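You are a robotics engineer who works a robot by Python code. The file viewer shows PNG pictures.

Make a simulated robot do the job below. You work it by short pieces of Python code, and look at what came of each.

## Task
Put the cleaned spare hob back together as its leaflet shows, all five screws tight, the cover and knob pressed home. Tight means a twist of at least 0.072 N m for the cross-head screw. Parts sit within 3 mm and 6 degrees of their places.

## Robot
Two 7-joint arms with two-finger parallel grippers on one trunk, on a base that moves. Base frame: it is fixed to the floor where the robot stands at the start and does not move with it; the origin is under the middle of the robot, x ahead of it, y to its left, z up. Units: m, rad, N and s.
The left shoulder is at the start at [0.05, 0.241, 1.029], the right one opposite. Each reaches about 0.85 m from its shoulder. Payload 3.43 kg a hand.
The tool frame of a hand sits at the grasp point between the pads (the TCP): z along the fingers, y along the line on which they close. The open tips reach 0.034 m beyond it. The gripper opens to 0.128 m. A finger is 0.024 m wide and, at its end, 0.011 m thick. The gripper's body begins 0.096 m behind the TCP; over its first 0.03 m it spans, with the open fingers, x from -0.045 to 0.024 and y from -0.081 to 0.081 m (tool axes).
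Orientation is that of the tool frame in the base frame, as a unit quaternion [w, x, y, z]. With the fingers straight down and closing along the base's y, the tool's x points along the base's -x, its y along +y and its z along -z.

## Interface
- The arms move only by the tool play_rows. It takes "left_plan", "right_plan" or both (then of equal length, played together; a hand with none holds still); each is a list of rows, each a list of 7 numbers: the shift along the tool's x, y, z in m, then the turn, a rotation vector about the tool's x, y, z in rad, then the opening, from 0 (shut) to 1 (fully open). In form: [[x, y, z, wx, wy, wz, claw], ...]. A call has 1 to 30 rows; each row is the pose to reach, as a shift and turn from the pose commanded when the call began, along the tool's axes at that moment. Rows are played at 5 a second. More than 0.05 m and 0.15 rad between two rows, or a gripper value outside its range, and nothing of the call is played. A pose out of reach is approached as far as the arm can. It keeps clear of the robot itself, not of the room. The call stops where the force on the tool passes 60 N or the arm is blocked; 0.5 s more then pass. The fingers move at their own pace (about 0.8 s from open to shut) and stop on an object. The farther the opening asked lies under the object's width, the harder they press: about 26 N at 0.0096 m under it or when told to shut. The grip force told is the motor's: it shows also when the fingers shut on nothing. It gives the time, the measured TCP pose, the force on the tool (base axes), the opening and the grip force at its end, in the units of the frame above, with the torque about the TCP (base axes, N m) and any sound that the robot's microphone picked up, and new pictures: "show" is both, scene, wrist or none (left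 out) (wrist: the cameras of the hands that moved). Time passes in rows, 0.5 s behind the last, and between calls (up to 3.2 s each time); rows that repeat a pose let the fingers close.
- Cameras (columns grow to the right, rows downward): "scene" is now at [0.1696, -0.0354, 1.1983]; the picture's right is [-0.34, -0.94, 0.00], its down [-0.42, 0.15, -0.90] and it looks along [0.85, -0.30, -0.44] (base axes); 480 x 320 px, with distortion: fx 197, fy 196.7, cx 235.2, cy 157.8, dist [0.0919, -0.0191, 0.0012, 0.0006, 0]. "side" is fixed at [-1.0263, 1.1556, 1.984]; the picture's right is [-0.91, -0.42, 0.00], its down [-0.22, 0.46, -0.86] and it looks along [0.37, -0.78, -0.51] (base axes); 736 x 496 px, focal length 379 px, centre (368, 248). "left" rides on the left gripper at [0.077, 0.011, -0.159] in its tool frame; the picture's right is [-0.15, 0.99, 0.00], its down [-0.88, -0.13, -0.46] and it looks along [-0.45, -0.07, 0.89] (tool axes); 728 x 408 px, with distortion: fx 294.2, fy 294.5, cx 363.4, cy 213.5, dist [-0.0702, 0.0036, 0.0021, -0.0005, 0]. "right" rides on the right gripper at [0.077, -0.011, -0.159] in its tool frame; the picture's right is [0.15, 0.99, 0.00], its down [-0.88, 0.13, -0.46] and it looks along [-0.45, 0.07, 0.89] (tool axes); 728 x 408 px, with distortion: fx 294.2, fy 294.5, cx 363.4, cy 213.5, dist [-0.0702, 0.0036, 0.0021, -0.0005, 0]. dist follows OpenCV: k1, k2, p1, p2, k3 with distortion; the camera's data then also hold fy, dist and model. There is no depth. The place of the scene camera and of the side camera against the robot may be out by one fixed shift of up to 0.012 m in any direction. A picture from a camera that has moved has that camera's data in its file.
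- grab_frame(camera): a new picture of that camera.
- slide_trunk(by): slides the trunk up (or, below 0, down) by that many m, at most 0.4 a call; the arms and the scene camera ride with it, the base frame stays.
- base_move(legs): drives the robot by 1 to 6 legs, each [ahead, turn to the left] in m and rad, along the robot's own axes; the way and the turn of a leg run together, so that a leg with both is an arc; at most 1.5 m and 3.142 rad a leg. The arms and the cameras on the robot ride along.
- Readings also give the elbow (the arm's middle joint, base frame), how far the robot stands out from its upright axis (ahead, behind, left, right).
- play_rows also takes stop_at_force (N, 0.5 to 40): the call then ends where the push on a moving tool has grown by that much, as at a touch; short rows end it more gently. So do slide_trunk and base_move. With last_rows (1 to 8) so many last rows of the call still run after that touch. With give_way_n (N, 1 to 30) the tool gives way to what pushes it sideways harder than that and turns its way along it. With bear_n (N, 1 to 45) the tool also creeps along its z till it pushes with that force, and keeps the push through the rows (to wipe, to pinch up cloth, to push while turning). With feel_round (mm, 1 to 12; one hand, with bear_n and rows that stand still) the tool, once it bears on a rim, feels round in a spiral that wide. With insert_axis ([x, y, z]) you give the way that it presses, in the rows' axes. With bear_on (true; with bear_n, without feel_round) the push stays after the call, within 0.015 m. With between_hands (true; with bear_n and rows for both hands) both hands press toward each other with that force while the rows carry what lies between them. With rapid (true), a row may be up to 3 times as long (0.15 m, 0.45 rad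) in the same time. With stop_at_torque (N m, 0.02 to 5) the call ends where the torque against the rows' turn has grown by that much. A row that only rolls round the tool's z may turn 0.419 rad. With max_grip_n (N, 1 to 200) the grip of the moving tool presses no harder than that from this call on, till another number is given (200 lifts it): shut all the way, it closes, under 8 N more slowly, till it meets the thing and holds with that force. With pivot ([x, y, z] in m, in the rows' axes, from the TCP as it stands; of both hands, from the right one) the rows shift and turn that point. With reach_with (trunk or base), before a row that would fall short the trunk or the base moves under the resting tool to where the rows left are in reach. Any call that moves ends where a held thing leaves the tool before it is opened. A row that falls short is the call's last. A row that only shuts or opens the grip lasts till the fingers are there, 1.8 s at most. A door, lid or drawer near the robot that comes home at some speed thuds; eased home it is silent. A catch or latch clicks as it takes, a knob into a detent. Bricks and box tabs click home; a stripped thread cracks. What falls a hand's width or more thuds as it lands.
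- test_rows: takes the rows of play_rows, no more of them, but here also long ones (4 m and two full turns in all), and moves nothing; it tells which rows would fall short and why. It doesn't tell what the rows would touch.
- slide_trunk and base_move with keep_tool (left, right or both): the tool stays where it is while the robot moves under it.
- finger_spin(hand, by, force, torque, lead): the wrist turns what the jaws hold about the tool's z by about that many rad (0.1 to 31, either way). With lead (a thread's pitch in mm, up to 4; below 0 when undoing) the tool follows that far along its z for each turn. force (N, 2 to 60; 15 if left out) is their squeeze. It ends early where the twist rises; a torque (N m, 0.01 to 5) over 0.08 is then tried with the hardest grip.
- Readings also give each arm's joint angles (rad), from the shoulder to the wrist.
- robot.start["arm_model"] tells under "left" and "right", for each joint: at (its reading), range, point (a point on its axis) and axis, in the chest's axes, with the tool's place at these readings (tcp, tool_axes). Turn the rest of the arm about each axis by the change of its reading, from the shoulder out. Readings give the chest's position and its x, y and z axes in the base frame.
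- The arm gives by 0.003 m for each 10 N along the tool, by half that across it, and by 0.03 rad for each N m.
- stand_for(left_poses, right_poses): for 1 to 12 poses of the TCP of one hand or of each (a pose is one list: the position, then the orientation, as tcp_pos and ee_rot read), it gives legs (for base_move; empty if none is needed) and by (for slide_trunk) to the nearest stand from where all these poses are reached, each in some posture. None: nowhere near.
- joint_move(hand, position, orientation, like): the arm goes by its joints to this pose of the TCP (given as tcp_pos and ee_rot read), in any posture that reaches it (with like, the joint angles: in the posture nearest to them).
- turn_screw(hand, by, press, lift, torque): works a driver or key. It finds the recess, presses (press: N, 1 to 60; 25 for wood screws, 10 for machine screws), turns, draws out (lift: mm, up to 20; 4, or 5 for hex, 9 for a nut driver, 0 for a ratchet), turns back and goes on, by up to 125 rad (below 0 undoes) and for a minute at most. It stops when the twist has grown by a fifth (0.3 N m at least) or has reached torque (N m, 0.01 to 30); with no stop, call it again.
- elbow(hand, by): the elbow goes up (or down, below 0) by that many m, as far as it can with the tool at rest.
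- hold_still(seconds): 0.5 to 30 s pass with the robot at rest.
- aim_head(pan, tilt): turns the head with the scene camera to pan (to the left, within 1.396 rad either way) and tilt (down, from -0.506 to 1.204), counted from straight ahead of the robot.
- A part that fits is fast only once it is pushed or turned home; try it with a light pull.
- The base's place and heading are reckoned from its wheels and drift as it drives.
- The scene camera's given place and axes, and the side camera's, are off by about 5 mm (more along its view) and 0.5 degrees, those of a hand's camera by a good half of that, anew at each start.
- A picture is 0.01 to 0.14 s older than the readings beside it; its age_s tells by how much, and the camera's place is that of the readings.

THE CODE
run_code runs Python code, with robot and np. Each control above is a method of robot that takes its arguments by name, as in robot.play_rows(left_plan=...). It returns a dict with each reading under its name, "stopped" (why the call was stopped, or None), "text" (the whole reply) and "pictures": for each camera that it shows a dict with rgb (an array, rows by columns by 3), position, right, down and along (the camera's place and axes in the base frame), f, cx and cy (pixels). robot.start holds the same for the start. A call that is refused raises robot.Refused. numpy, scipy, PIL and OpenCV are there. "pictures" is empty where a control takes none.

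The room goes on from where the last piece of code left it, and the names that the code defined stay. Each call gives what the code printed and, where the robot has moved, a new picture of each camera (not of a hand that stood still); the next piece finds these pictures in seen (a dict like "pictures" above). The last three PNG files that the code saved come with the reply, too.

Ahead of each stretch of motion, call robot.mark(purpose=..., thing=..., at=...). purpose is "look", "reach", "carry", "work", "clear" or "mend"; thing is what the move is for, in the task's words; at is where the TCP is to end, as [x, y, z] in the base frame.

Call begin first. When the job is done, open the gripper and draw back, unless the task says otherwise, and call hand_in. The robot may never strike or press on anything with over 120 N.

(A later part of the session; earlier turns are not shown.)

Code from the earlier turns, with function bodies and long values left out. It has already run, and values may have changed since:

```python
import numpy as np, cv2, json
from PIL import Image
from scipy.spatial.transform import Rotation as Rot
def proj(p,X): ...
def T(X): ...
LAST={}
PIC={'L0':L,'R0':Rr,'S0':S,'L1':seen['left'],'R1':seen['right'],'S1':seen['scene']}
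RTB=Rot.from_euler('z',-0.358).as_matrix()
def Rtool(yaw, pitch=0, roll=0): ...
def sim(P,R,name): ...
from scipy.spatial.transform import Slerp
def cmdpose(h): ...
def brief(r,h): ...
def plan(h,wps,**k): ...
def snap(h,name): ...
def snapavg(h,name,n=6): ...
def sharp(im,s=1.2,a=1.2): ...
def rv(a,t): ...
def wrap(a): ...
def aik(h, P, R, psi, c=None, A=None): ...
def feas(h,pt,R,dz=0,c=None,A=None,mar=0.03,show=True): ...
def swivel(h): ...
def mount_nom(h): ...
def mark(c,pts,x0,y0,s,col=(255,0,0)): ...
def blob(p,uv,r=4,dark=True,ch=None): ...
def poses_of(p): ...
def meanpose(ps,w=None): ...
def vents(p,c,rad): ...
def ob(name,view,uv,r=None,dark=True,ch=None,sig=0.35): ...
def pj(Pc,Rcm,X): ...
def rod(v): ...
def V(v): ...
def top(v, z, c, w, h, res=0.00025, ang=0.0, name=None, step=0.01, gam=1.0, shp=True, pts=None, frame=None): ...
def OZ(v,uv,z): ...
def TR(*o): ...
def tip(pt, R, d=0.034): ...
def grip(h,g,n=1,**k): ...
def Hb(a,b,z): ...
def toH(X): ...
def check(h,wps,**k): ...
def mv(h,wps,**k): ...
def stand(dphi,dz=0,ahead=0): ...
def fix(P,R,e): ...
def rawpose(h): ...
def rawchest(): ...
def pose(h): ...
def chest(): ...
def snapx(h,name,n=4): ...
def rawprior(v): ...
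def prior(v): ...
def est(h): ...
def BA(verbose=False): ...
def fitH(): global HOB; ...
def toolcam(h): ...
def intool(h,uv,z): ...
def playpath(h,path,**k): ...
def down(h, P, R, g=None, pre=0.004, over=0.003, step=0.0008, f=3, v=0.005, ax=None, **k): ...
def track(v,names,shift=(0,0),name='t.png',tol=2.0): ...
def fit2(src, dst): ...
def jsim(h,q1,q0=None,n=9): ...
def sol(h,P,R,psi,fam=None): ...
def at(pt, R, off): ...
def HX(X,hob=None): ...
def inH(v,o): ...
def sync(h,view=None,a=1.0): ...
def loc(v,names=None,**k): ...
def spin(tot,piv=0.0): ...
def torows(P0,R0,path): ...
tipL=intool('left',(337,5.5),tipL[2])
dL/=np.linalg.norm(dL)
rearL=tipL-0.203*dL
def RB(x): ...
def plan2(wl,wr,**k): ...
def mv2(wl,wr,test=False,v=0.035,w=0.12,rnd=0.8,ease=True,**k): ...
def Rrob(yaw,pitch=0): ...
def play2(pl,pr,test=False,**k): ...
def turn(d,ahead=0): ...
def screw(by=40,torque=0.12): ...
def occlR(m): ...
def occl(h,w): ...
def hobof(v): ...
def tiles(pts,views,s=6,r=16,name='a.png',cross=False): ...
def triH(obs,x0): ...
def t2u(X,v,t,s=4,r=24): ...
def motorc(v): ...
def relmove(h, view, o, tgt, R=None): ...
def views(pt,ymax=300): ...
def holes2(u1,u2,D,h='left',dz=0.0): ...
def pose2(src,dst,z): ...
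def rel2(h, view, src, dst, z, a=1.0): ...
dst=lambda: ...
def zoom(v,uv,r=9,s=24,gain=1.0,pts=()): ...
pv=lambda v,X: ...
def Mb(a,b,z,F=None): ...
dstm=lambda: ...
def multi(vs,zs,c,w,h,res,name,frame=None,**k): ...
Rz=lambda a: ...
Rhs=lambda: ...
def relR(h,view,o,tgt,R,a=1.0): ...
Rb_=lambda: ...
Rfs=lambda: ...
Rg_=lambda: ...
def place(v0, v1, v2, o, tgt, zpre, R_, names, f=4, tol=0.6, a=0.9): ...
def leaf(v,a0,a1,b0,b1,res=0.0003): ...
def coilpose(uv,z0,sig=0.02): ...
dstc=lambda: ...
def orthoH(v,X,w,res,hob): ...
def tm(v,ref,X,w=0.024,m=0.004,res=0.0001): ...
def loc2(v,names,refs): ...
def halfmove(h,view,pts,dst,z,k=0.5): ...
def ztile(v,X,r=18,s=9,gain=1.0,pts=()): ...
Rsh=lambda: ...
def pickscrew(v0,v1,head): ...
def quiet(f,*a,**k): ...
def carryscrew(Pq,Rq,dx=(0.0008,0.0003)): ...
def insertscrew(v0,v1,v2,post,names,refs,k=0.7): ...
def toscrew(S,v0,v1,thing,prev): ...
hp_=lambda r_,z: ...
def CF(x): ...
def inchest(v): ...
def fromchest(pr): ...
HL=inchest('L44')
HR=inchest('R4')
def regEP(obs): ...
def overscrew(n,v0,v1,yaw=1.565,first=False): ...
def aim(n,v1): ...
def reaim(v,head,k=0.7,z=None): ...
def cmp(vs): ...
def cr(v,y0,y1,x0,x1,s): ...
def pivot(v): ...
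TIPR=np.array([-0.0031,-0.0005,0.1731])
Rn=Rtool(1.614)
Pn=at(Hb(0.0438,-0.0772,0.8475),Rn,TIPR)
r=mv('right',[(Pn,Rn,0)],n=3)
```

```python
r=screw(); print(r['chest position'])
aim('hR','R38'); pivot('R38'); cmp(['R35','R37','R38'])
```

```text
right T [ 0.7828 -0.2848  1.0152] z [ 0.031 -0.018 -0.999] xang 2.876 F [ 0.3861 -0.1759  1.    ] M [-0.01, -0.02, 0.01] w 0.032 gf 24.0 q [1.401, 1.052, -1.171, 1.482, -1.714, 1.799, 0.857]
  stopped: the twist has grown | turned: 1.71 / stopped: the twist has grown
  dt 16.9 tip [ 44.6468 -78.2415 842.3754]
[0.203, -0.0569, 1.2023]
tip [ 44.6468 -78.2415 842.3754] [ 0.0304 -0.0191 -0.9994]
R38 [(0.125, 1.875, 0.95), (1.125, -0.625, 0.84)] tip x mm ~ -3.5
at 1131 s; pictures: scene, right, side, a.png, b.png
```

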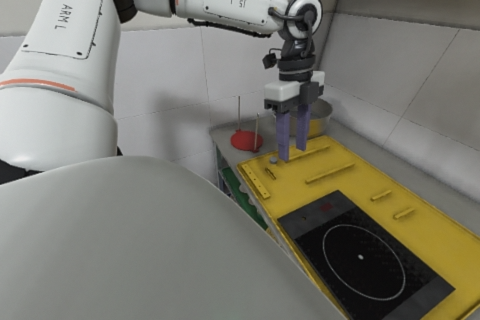

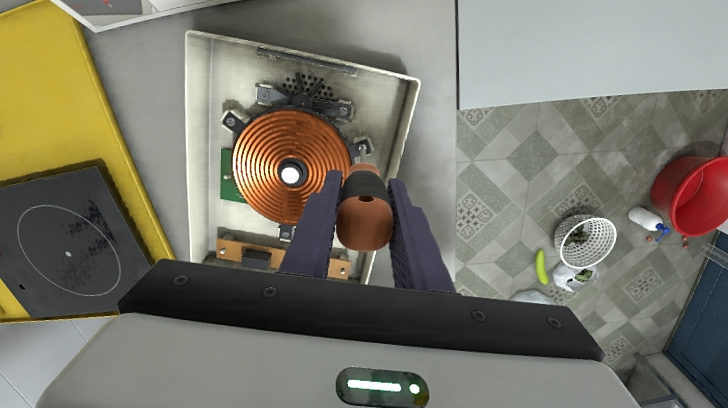

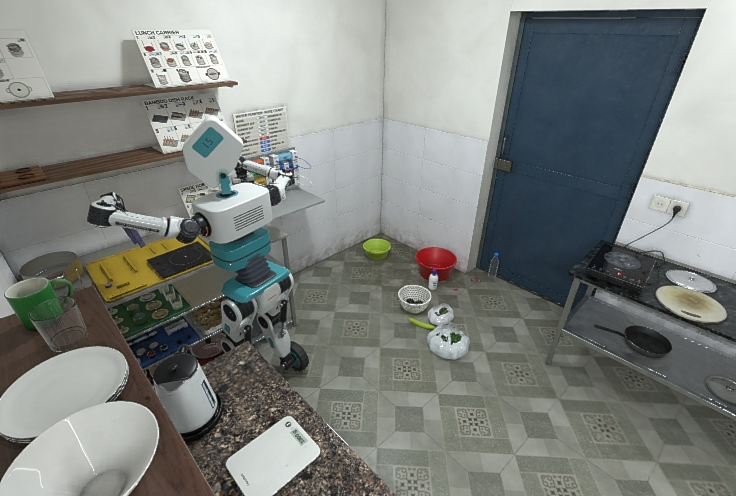

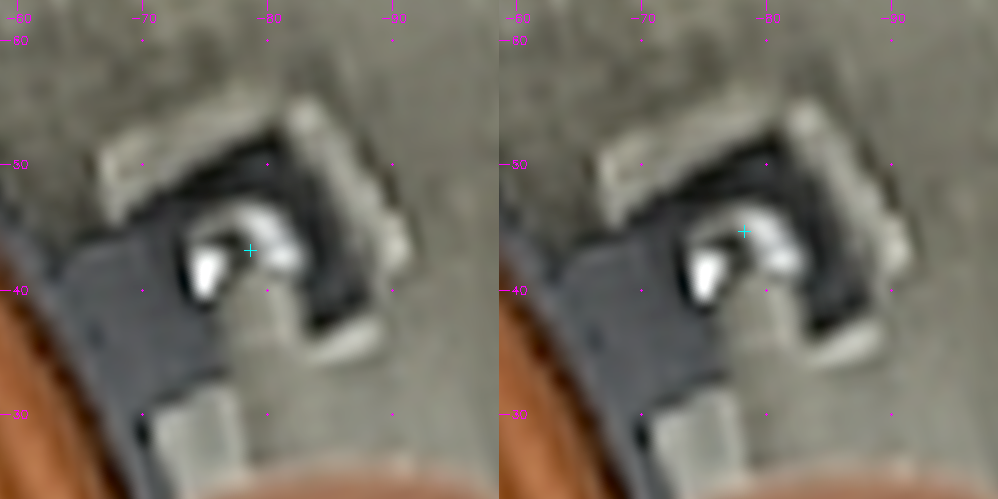

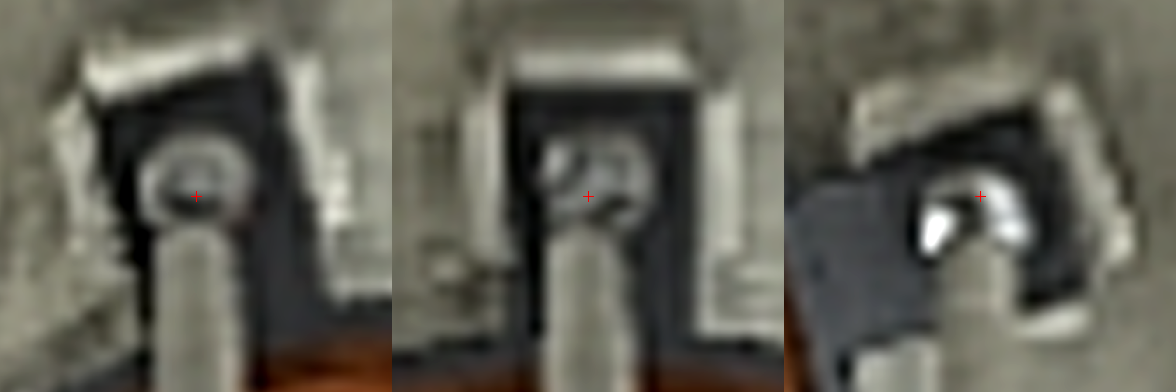

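```python
TIPR=np.array([-0.0033,-0.0005,0.1731])
sync('right','R38'); P0,R0=cmdpose('right')
Rn=Rtool(2.876); Pn=at(Hb(0.0432,-0.0782,0.846),Rn,TIPR)
r=mv('right',[(P0+[0,0,0.003],R0,0),(Pn,Rn,0)],n=4)
aim('hR','R39'); cmp(['R35','R38','R39'])
```

```text
right T [ 0.7874 -0.288   1.0175] z [-0.004 -0.002 -1.   ] xang 2.875 F [ 0.1172  0.2574 -0.5   ] M [0.05, -0.03, -0.01] w 0.032 gf 24.5 q [1.415, 1.026, -1.169, 1.412, -1.698, 1.826, 0.819]
  stopped: None | right joints allow a turn about the tool's z of: [2.094, -3.665]
  err mm [ 1.  -0.1 -1.6] rot [-0.0022  0.0039 -0.0005]
tip [ 43.2604 -78.1526 845.5039] [-0.0037 -0.0024 -1.    ]
at 1132 s; pictures: scene, right, side, a.png, b.png
```

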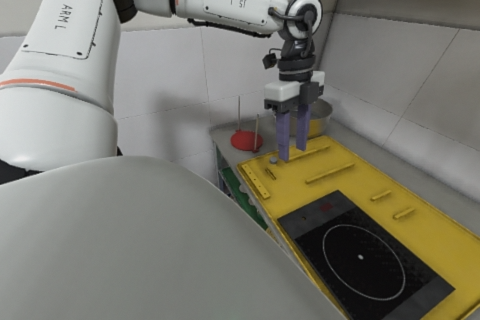

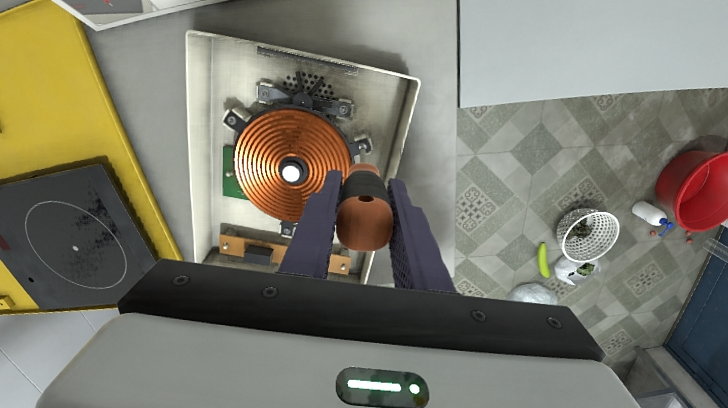

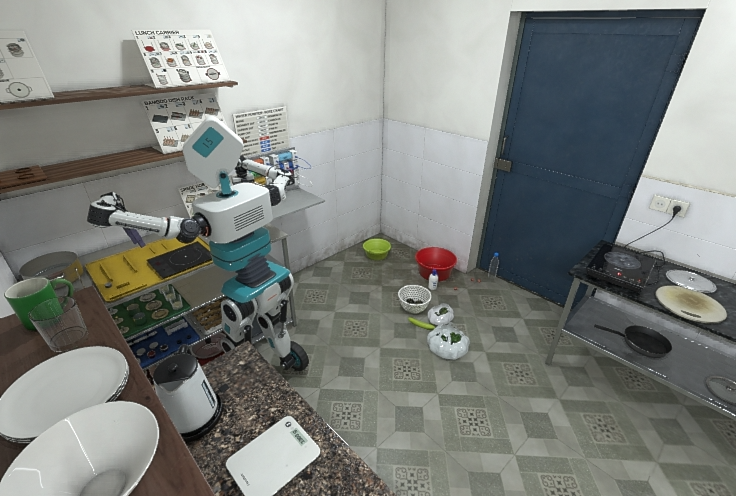

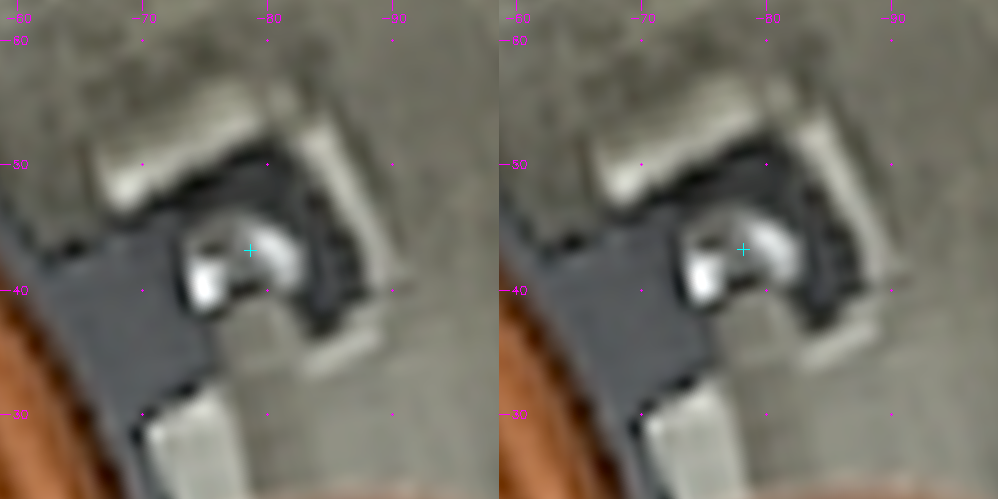

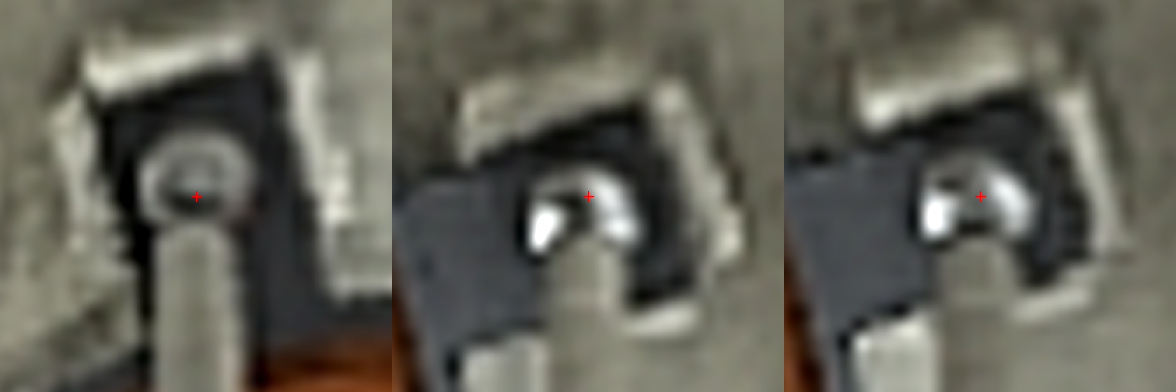

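```python
r=screw(by=6,torque=0.11)
aim('hR','R40'); pivot('R40'); cmp(['R38','R39','R40'])
```

```text
right T [ 0.7846 -0.2854  1.0157] z [-0.024  0.006 -1.   ] xang -0.381 F [-0.5384  0.0121 -1.4   ] M [0.09, 0.07, 0.01] w 0.032 gf 24.2 q [1.417, 1.026, -1.182, 1.407, -1.676, 1.827, -2.206]
  stopped: the twist has grown | turned: 0.0 / stopped: the twist has grown
  dt 12.5 tip [ 42.4435 -78.2544 842.6788]
tip [ 42.4435 -78.2544 842.6788] [-0.0235  0.0064 -0.9997]
R40 [(0.375, 1.75, 0.9), (0.0, -0.5, 0.89)] tip x mm ~ -3.1
at 1144 s; pictures: scene, right, side, a.png, b.png
```

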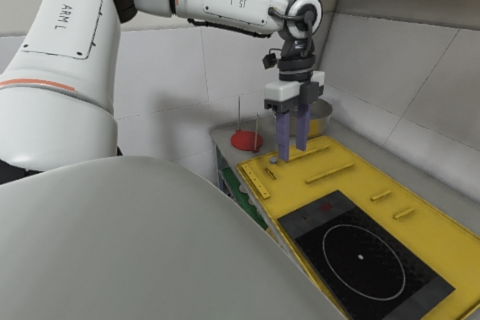

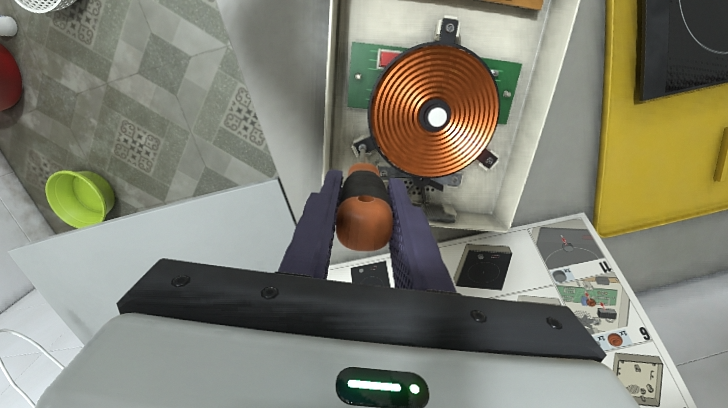

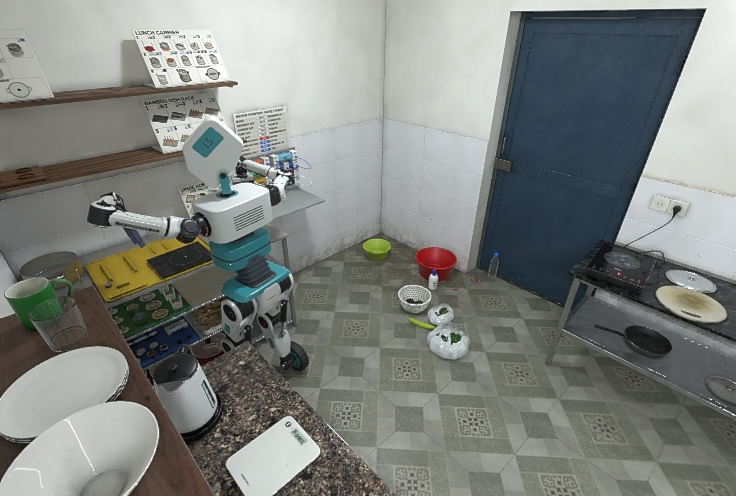

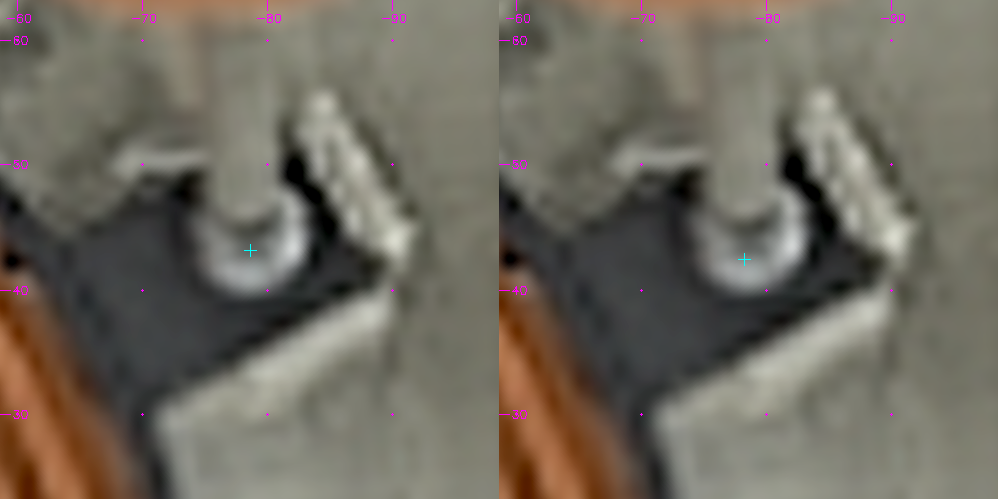

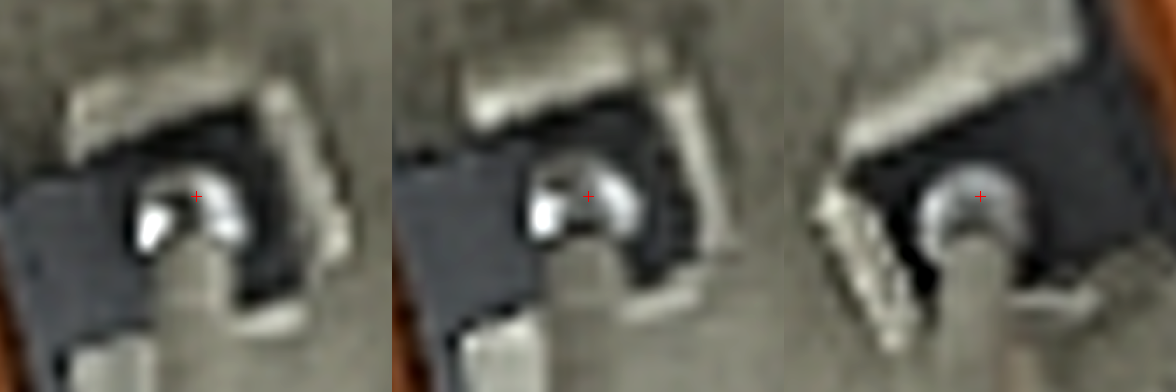

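```python
c,A=chest(); sh=A@np.array([0,0.10,0])
PL,RL=fromchest(HL); PR,RR=fromchest(HR); PL=PL+sh; PR=PR+sh
print('HL',HL[0],T(PL),(RTB.T@RL).round(3)); print('HR',HR[0],T(PR),(RTB.T@RR).round(3))
print('left in right frame',RR.T@(PL-PR),(RR.T@RL).round(3))
print('rearL',rearL,'dL',dL,'tipL',tipL)
print('tip via left, in right frame',RR.T@(PL+RL@tipL-PR),'rear',RR.T@(PL+RL@rearL-PR))
print('tip T',T(PR+RR@TIPR))
print('now L',T(pose('left')[0]),(RTB.T@pose('left')[1]).round(3),LAST['left_joint angles'],swivel('left'),'R',T(pose('right')[0]),LAST['right_joint angles'],swivel('right'))
print(PIC['L44']['q'],PIC['R4']['q'],PIC['L44']['w'])
Image.fromarray(np.vstack([np.hstack([PIC['L44']['rgb'],PIC['R4']['rgb']]),np.hstack([PIC['L43']['rgb'],PIC['R3']['rgb']])])).save('a.png')
print([n for n in PIC if n.startswith('L')][35:55])
```

```text
HL [ 0.4319  0.0477 -0.1909] [0.6042 0.25   1.0115] [[-0.21   0.977  0.044]
 [ 0.954  0.214 -0.208]
 [-0.213 -0.002 -0.977]]
HR [ 0.432  -0.0063 -0.1946] [0.615  0.1972 1.0078] [[-0.092  0.977 -0.191]
 [ 0.427  0.212  0.879]
 [ 0.9   -0.001 -0.436]]
left in right frame [0.0269 0.0006 0.0469] [[ 0.235  0.    -0.972]
 [-0.003  1.    -0.   ]
 [ 0.972  0.003  0.235]]
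rearL [-0.0808 -0.0015  0.0074] dL [0.9714 0.0141 0.237 ] tipL [0.1164 0.0013 0.0555]
tip via left, in right frame [0.0003 0.0016 0.1731] rear [ 0.0007 -0.0006 -0.0299]
tip T [0.5818 0.3479 0.9293]
now L [0.5948 0.4027 1.0543] [[-0.21   0.977  0.039]
 [ 0.954  0.214 -0.209]
 [-0.212 -0.007 -0.977]] [-0.717, 2.197, 0.681, 1.74, -0.941, 1.267, 2.075] 115.06379920385406 R [ 0.7846 -0.2854  1.0157] [1.417, 1.026, -1.182, 1.407, -1.676, 1.827, -2.206] 75.70426910828375
[1.274, 0.433, -1.079, 1.805, -1.703, 1.772, 2.873] [1.536, 0.836, -1.822, 1.859, -0.552, 0.546, -1.316] 0.0271
['L35', 'L36', 'L37', 'L38', 'L39', 'L40', 'L41', 'L42', 'L43', 'L44', 'L45', 'L46', 'L47', 'L48', 'L49', 'L50', 'L51', 'L52', 'L53', 'L54']
at 1144 s; pictures: a.png
```

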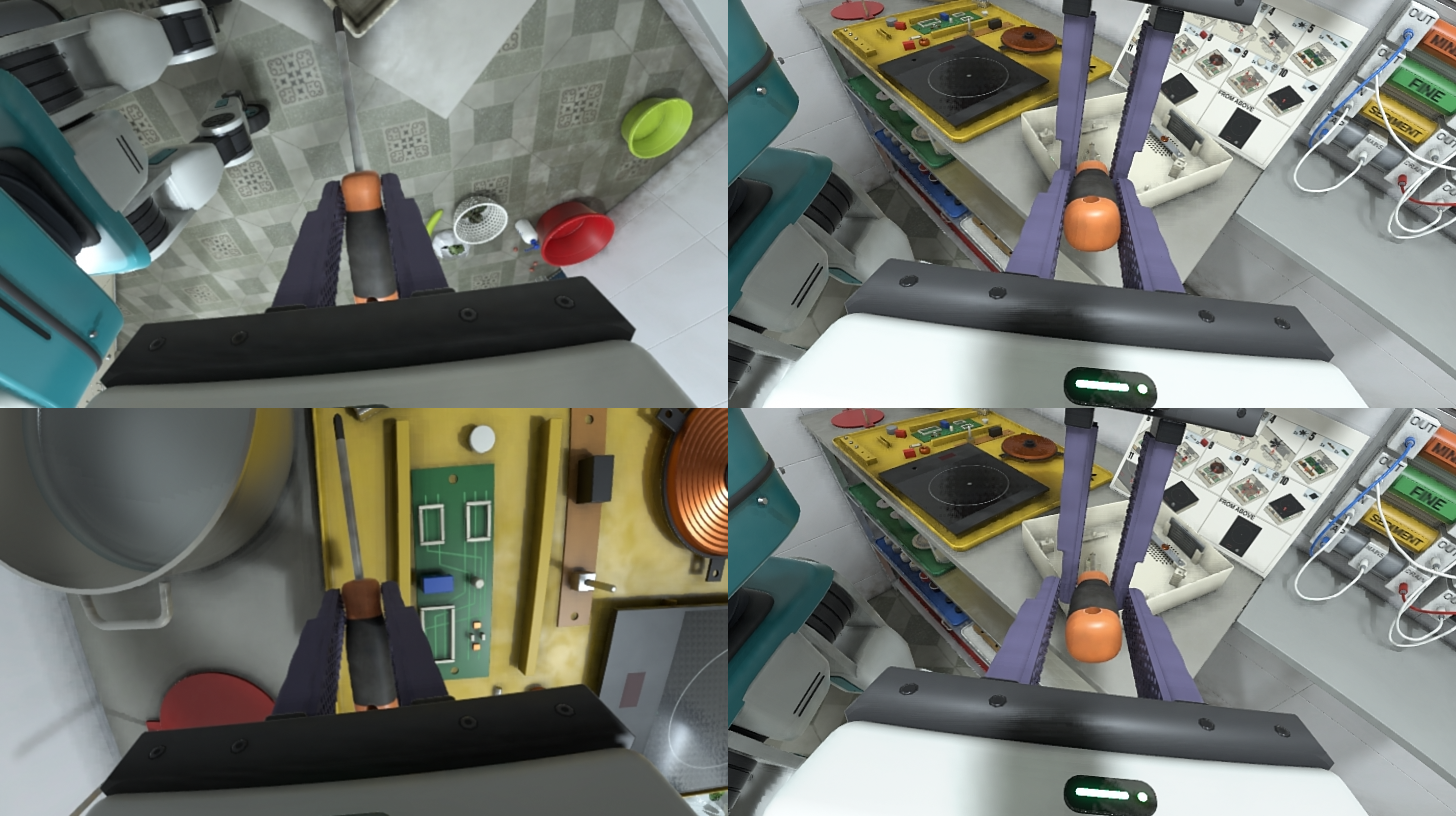

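```python
sync('right','R40'); sync('left'); P0,R0=cmdpose('right')
PLg=PL+RR[:,2]*0.003-RR[:,0]*0.0008
PLpre=PLg-RL[:,2]*0.07
def slerp(Ra,Rb,t): return Slerp([0,1],Rot.from_matrix([Ra,Rb]))(t).as_matrix()
Pm=0.45*P0+0.55*PR; Pm[2]=1.055
wr=[(P0+[0,0,0.055],R0,0),(Pm,slerp(R0,RR,0.6),0),(PR,RR,0)]
wl=[(PLpre,RL,0.4)]
(pl,_),(pr,_)=plan2(wl,wr,v=0.035,w=0.12)
for a,b in zip(pl[::2],pr[::2]): print(T(a[0]).round(3),T(b[0]).round(3),T(b[0]+b[1]@TIPR).round(3))
print(mv2(wl,wr,test=True))
```

```text
[0.594 0.402 1.055] [ 0.784 -0.285  1.024] [ 0.782 -0.286  0.851]
[0.594 0.395 1.056] [ 0.778 -0.269  1.063] [ 0.774 -0.266  0.89 ]
[0.595 0.382 1.059] [ 0.758 -0.211  1.066] [ 0.737 -0.185  0.896]
[0.596 0.362 1.062] [ 0.735 -0.147  1.063] [ 0.702 -0.097  0.9  ]
[0.597 0.34  1.066] [ 0.713 -0.084  1.059] [ 0.671 -0.009  0.908]
[0.598 0.319 1.069] [ 0.691 -0.02   1.053] [0.645 0.078 0.918]
[0.599 0.297 1.073] [0.669 0.042 1.041] [0.623 0.158 0.921]
[0.6   0.28  1.076] [0.647 0.105 1.028] [0.604 0.236 0.924]
[0.6   0.27  1.077] [0.625 0.167 1.014] [0.588 0.312 0.927]
[0.601 0.267 1.078] [0.615 0.197 1.008] [0.582 0.348 0.929]
True
at 1144 s; pictures: scene, side
```

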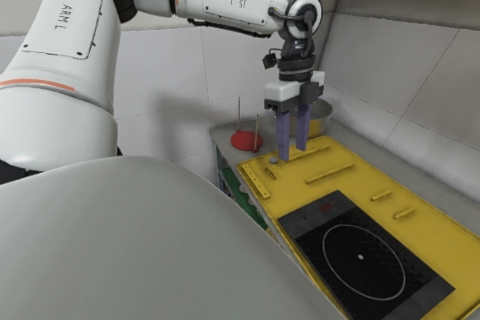

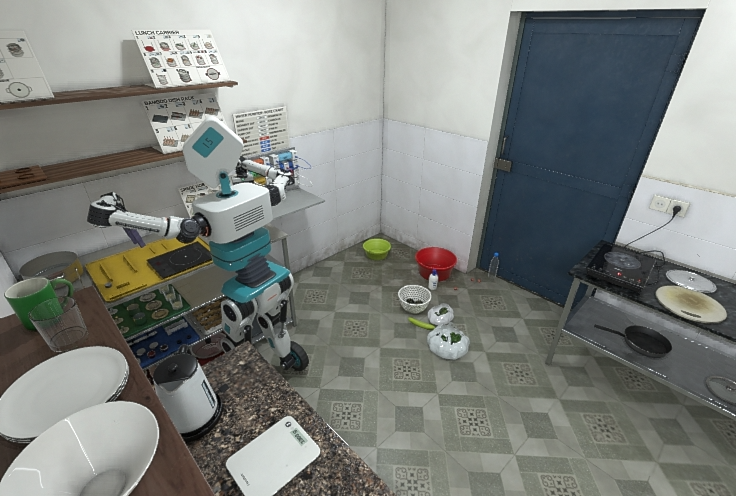

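```python
robot.mark(purpose='carry',thing='screwdriver',at=PR.tolist())
r=mv2(wl,wr)
snapx('left','L121'); snapx('right','R41')
Pl,Rl=prior('L121'); Pr,Rr=prior('R41'); print(Rr.T@(Pl+Rl[:,2]*0.07-Pr),(Rr.T@Rl).round(3))
def ov(v,pts,col=(0,255,255)):
    im=cv2.resize(PIC[v]['rgb'],None,fx=2,fy=2,interpolation=cv2.INTER_CUBIC)
    for X in pts:
        u=proj(V(v),X)[0]*2+0.5; cv2.drawMarker(im,(int(u[0]),int(u[1])),col,0,10,1)
    return im
ax=[Pr+Rr@np.array([-0.02*(z-0.016),-0.003*z,z]) for z in(-0.03,0,0.0374,0.056,0.075,0.12,0.1731)]
Image.fromarray(np.hstack([ov('L121',ax)[:700,400:1100],ov('R41',ax+[Pl+Rl@np.array([x,y,0.0374]) for x in(-.012,.012) for y in(-.0256,.0256)])[:700,400:1100]])).save('a.png')
```

```text
left T [0.6008 0.2672 1.0786] z [ 0.039 -0.209 -0.977] xang -1.354 F [ 0.2924 -0.2109  0.5   ] M [-0.03, -0.03, -0.02] w 0.0513 gf 0.0 q [-0.761, 2.44, 0.867, 1.861, -0.874, 1.164, 2.412]
  stopped: None | left joints allow a turn about the tool's z of: [5.585, -0.698] / right joints allow a turn about the tool's z of: [5.585, -2.269]
right T [0.6151 0.1967 1.0049] z [-0.191  0.882 -0.431] xang -1.364 F [ 0.1759  0.3861 -0.5   ] M [-0.05, 0.01, -0.01] w 0.032 gf 24.4 q [1.091, 0.541, -1.272, 1.782, -1.342, 0.7, -0.695]
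  stopped: None | left joints allow a turn about the tool's z of: [5.585, -0.698] / right joints allow a turn about the tool's z of: [5.585, -2.269]
[0.0285 0.0005 0.0488] [[ 0.23  -0.001 -0.973]
 [-0.005  1.    -0.002]
 [ 0.973  0.005  0.23 ]]
at 1148 s; pictures: scene, right, left, side, a.png
```

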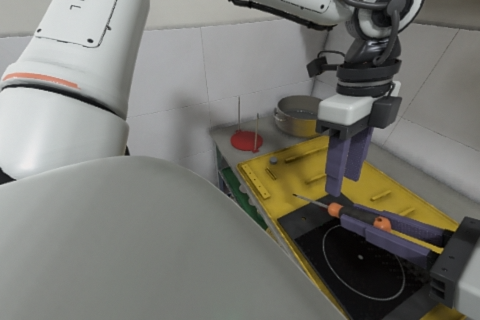

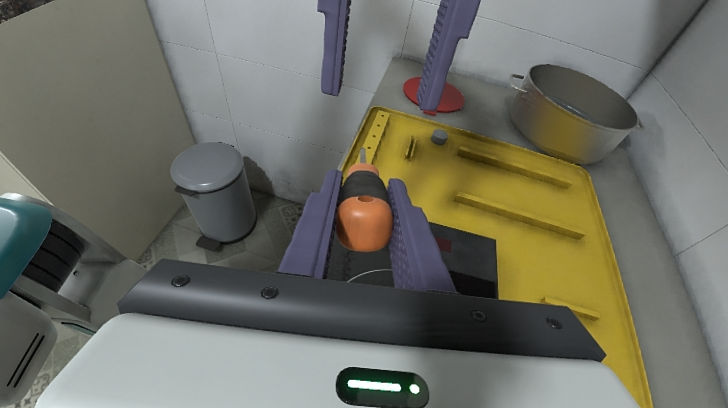

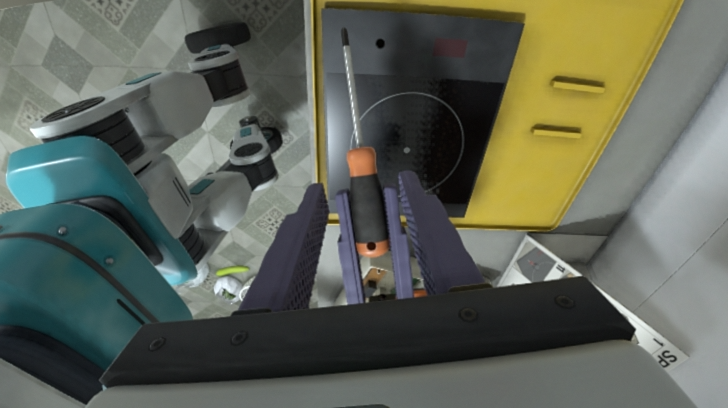

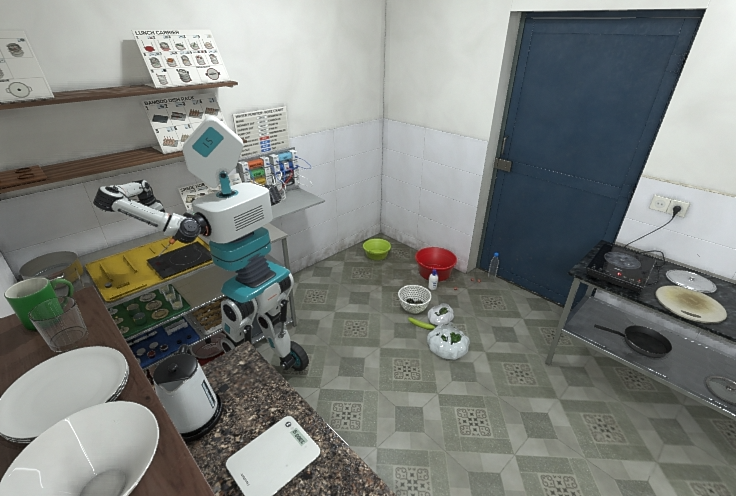

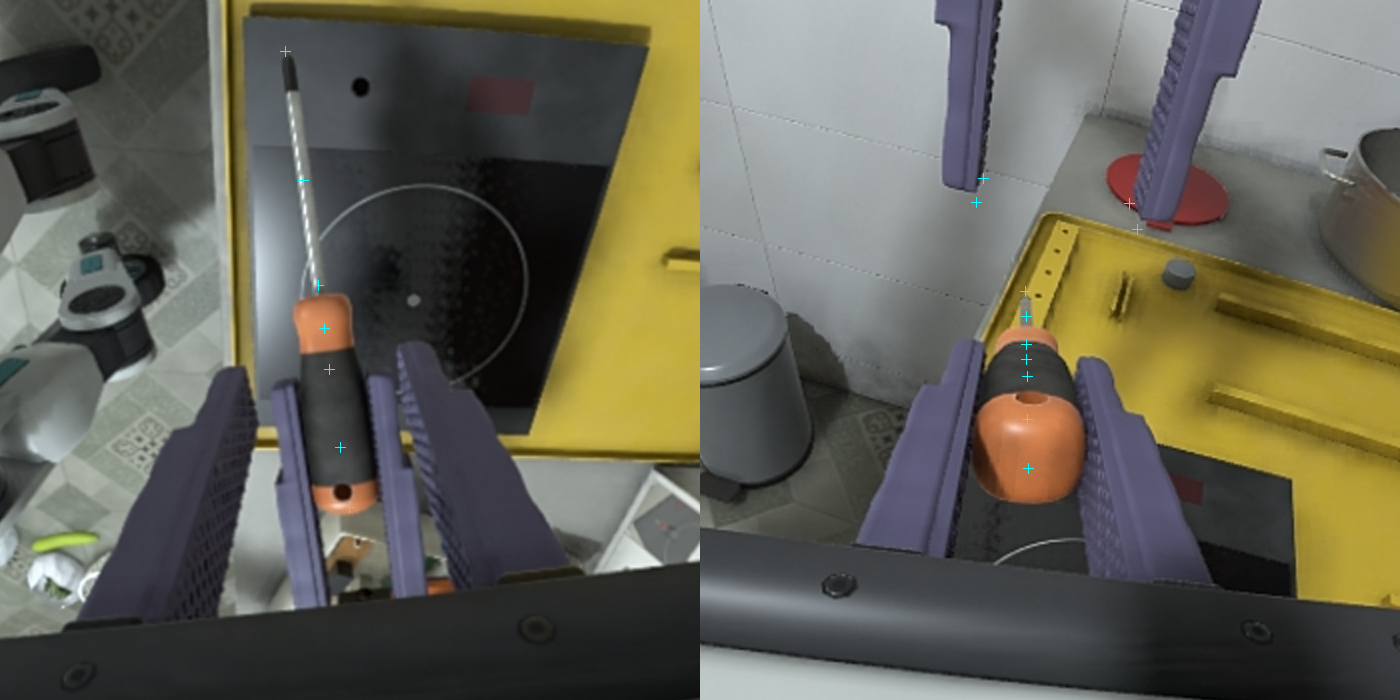

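```python
sync('left','L121'); sync('right','R41')
Pg=Pr+Rr@np.array([0.0255,0.0003,0.0488]); Rg=Rl
robot.mark(purpose='reach',thing='screwdriver',at=Pg.tolist())
r=mv('left',[(Pg,Rg,0.36)],v=0.02,stop_at_force=4)
snapx('left','L122'); snapx('right','R42')
Image.fromarray(np.vstack([np.hstack([PIC['L122']['rgb'],PIC['R42']['rgb']]),np.hstack([PIC['L44']['rgb'],PIC['R4']['rgb']])])).save('a.png')
```

```text
left T [0.6059 0.2504 1.0068] z [ 0.042 -0.21  -0.977] xang -1.357 F [ 0.0937  0.035  -0.1   ] M [-0.02, -0.03, -0.02] w 0.0462 gf 0.1 q [-0.885, 2.501, 0.805, 1.909, -0.974, 0.967, 2.47]
  stopped: None | left joints allow a turn about the tool's z of: [5.585, -0.524]
  err mm [ 1.9 -1.1 -0.6] rot [-0.0018 -0.0024 -0.003 ]
at 1152 s; pictures: scene, left, side, a.png
```

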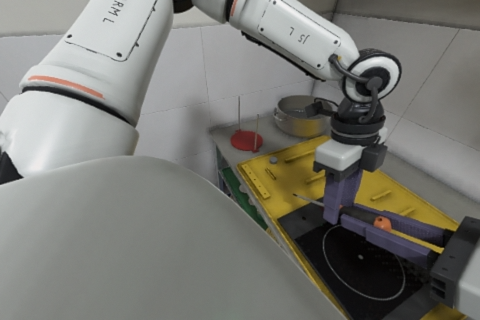

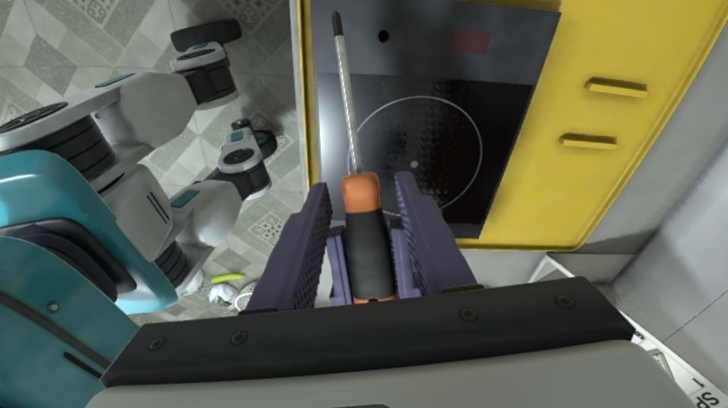

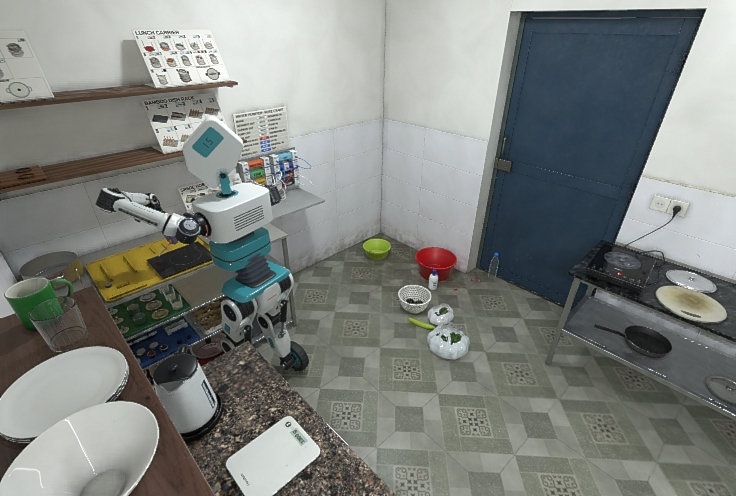

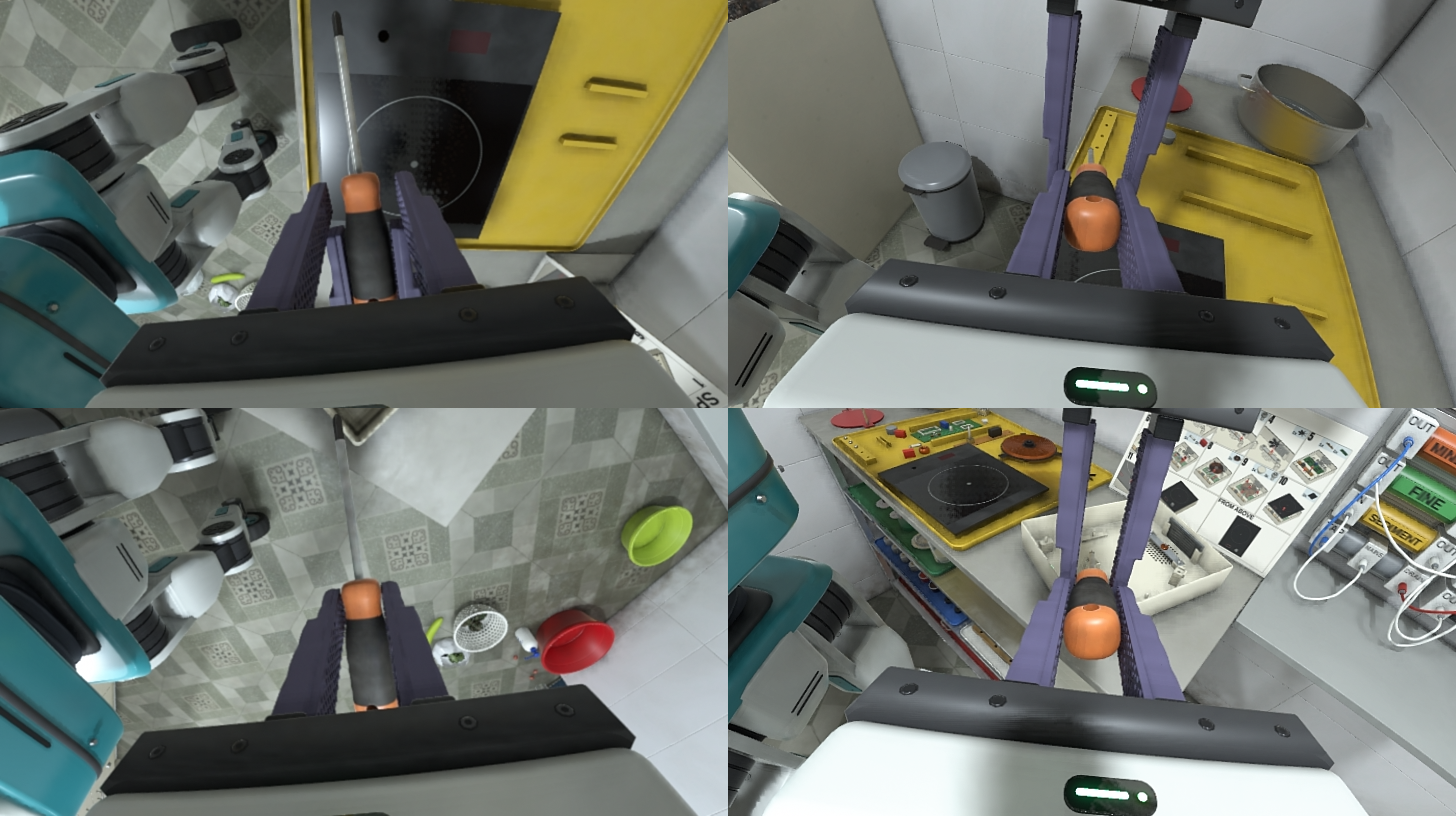

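```python
r=grip('left',0.0,1,max_grip_n=200); brief(r,'right')
```

```text
left T [0.6055 0.2504 1.0065] z [ 0.039 -0.211 -0.977] xang -1.357 F [-0.7142 -0.374   0.6   ] M [0.01, 0.02, -0.01] w 0.0263 gf 25.9 q [-0.885, 2.501, 0.805, 1.909, -0.974, 0.969, 2.47]
  stopped: None | left joints allow a turn about the tool's z of: [5.585, -0.524]
right T [0.6155 0.197  1.0049] z [-0.185  0.882 -0.433] xang -1.364 F [ 1.1933 -0.6212 -0.6   ] M [-0.06, 0.01, -0.02] w 0.032 gf 23.7 q [1.093, 0.541, -1.274, 1.782, -1.344, 0.7, -0.691]
  stopped: None | left joints allow a turn about the tool's z of: [5.585, -0.524]
at 1153 s; pictures: scene, left, side
```

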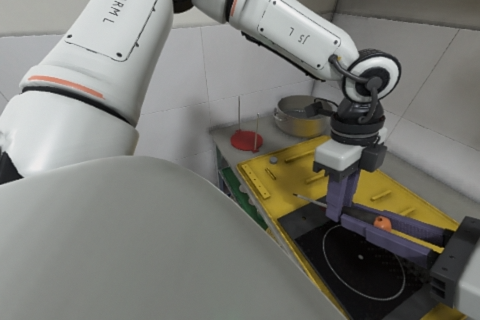

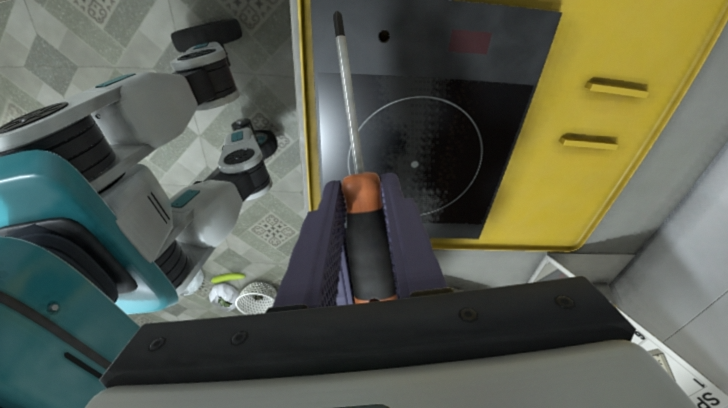

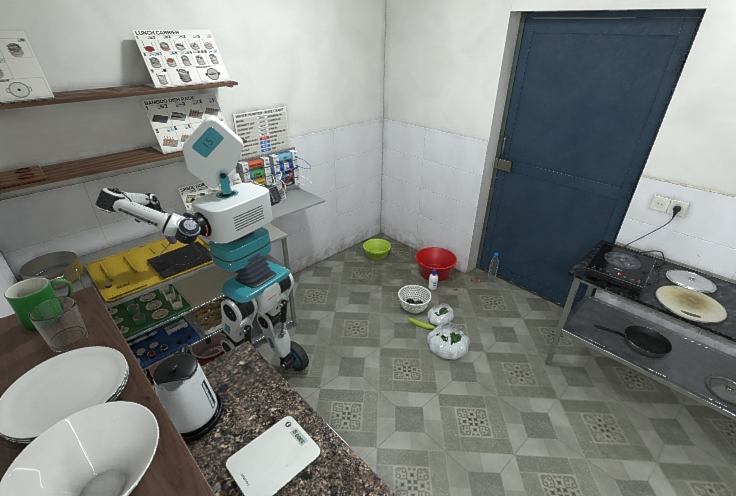

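```python
snapx('left','L123'); 
def big(v,box,s,gam=0.7):
    x0,y0,x1,y1=box; t=cv2.resize(sharp(PIC[v]['rgb'],1.0,0.8)[y0:y1,x0:x1],None,fx=s,fy=s,interpolation=cv2.INTER_CUBIC); return (255*(np.clip(t,0,255)/255.)**gam).astype(np.uint8)
Image.fromarray(big('R4',(120,10,390,150),5)).save('a.png')
Image.fromarray(np.vstack([np.hstack([PIC[a]['rgb'],PIC[b]['rgb']]) for a,b in(('L54','L55'),('L70','L71'),('L74','L120'))])).save('b.png')
print([(n,PIC[n]['rgb'].shape) for n in PIC if not n.startswith(('L','R'))])
```

```text
[('S0', (320, 480, 3)), ('S1', (320, 480, 3)), ('S2', (320, 480, 3)), ('_e', (408, 728, 3))]
at 1153 s; pictures: a.png, b.png
```

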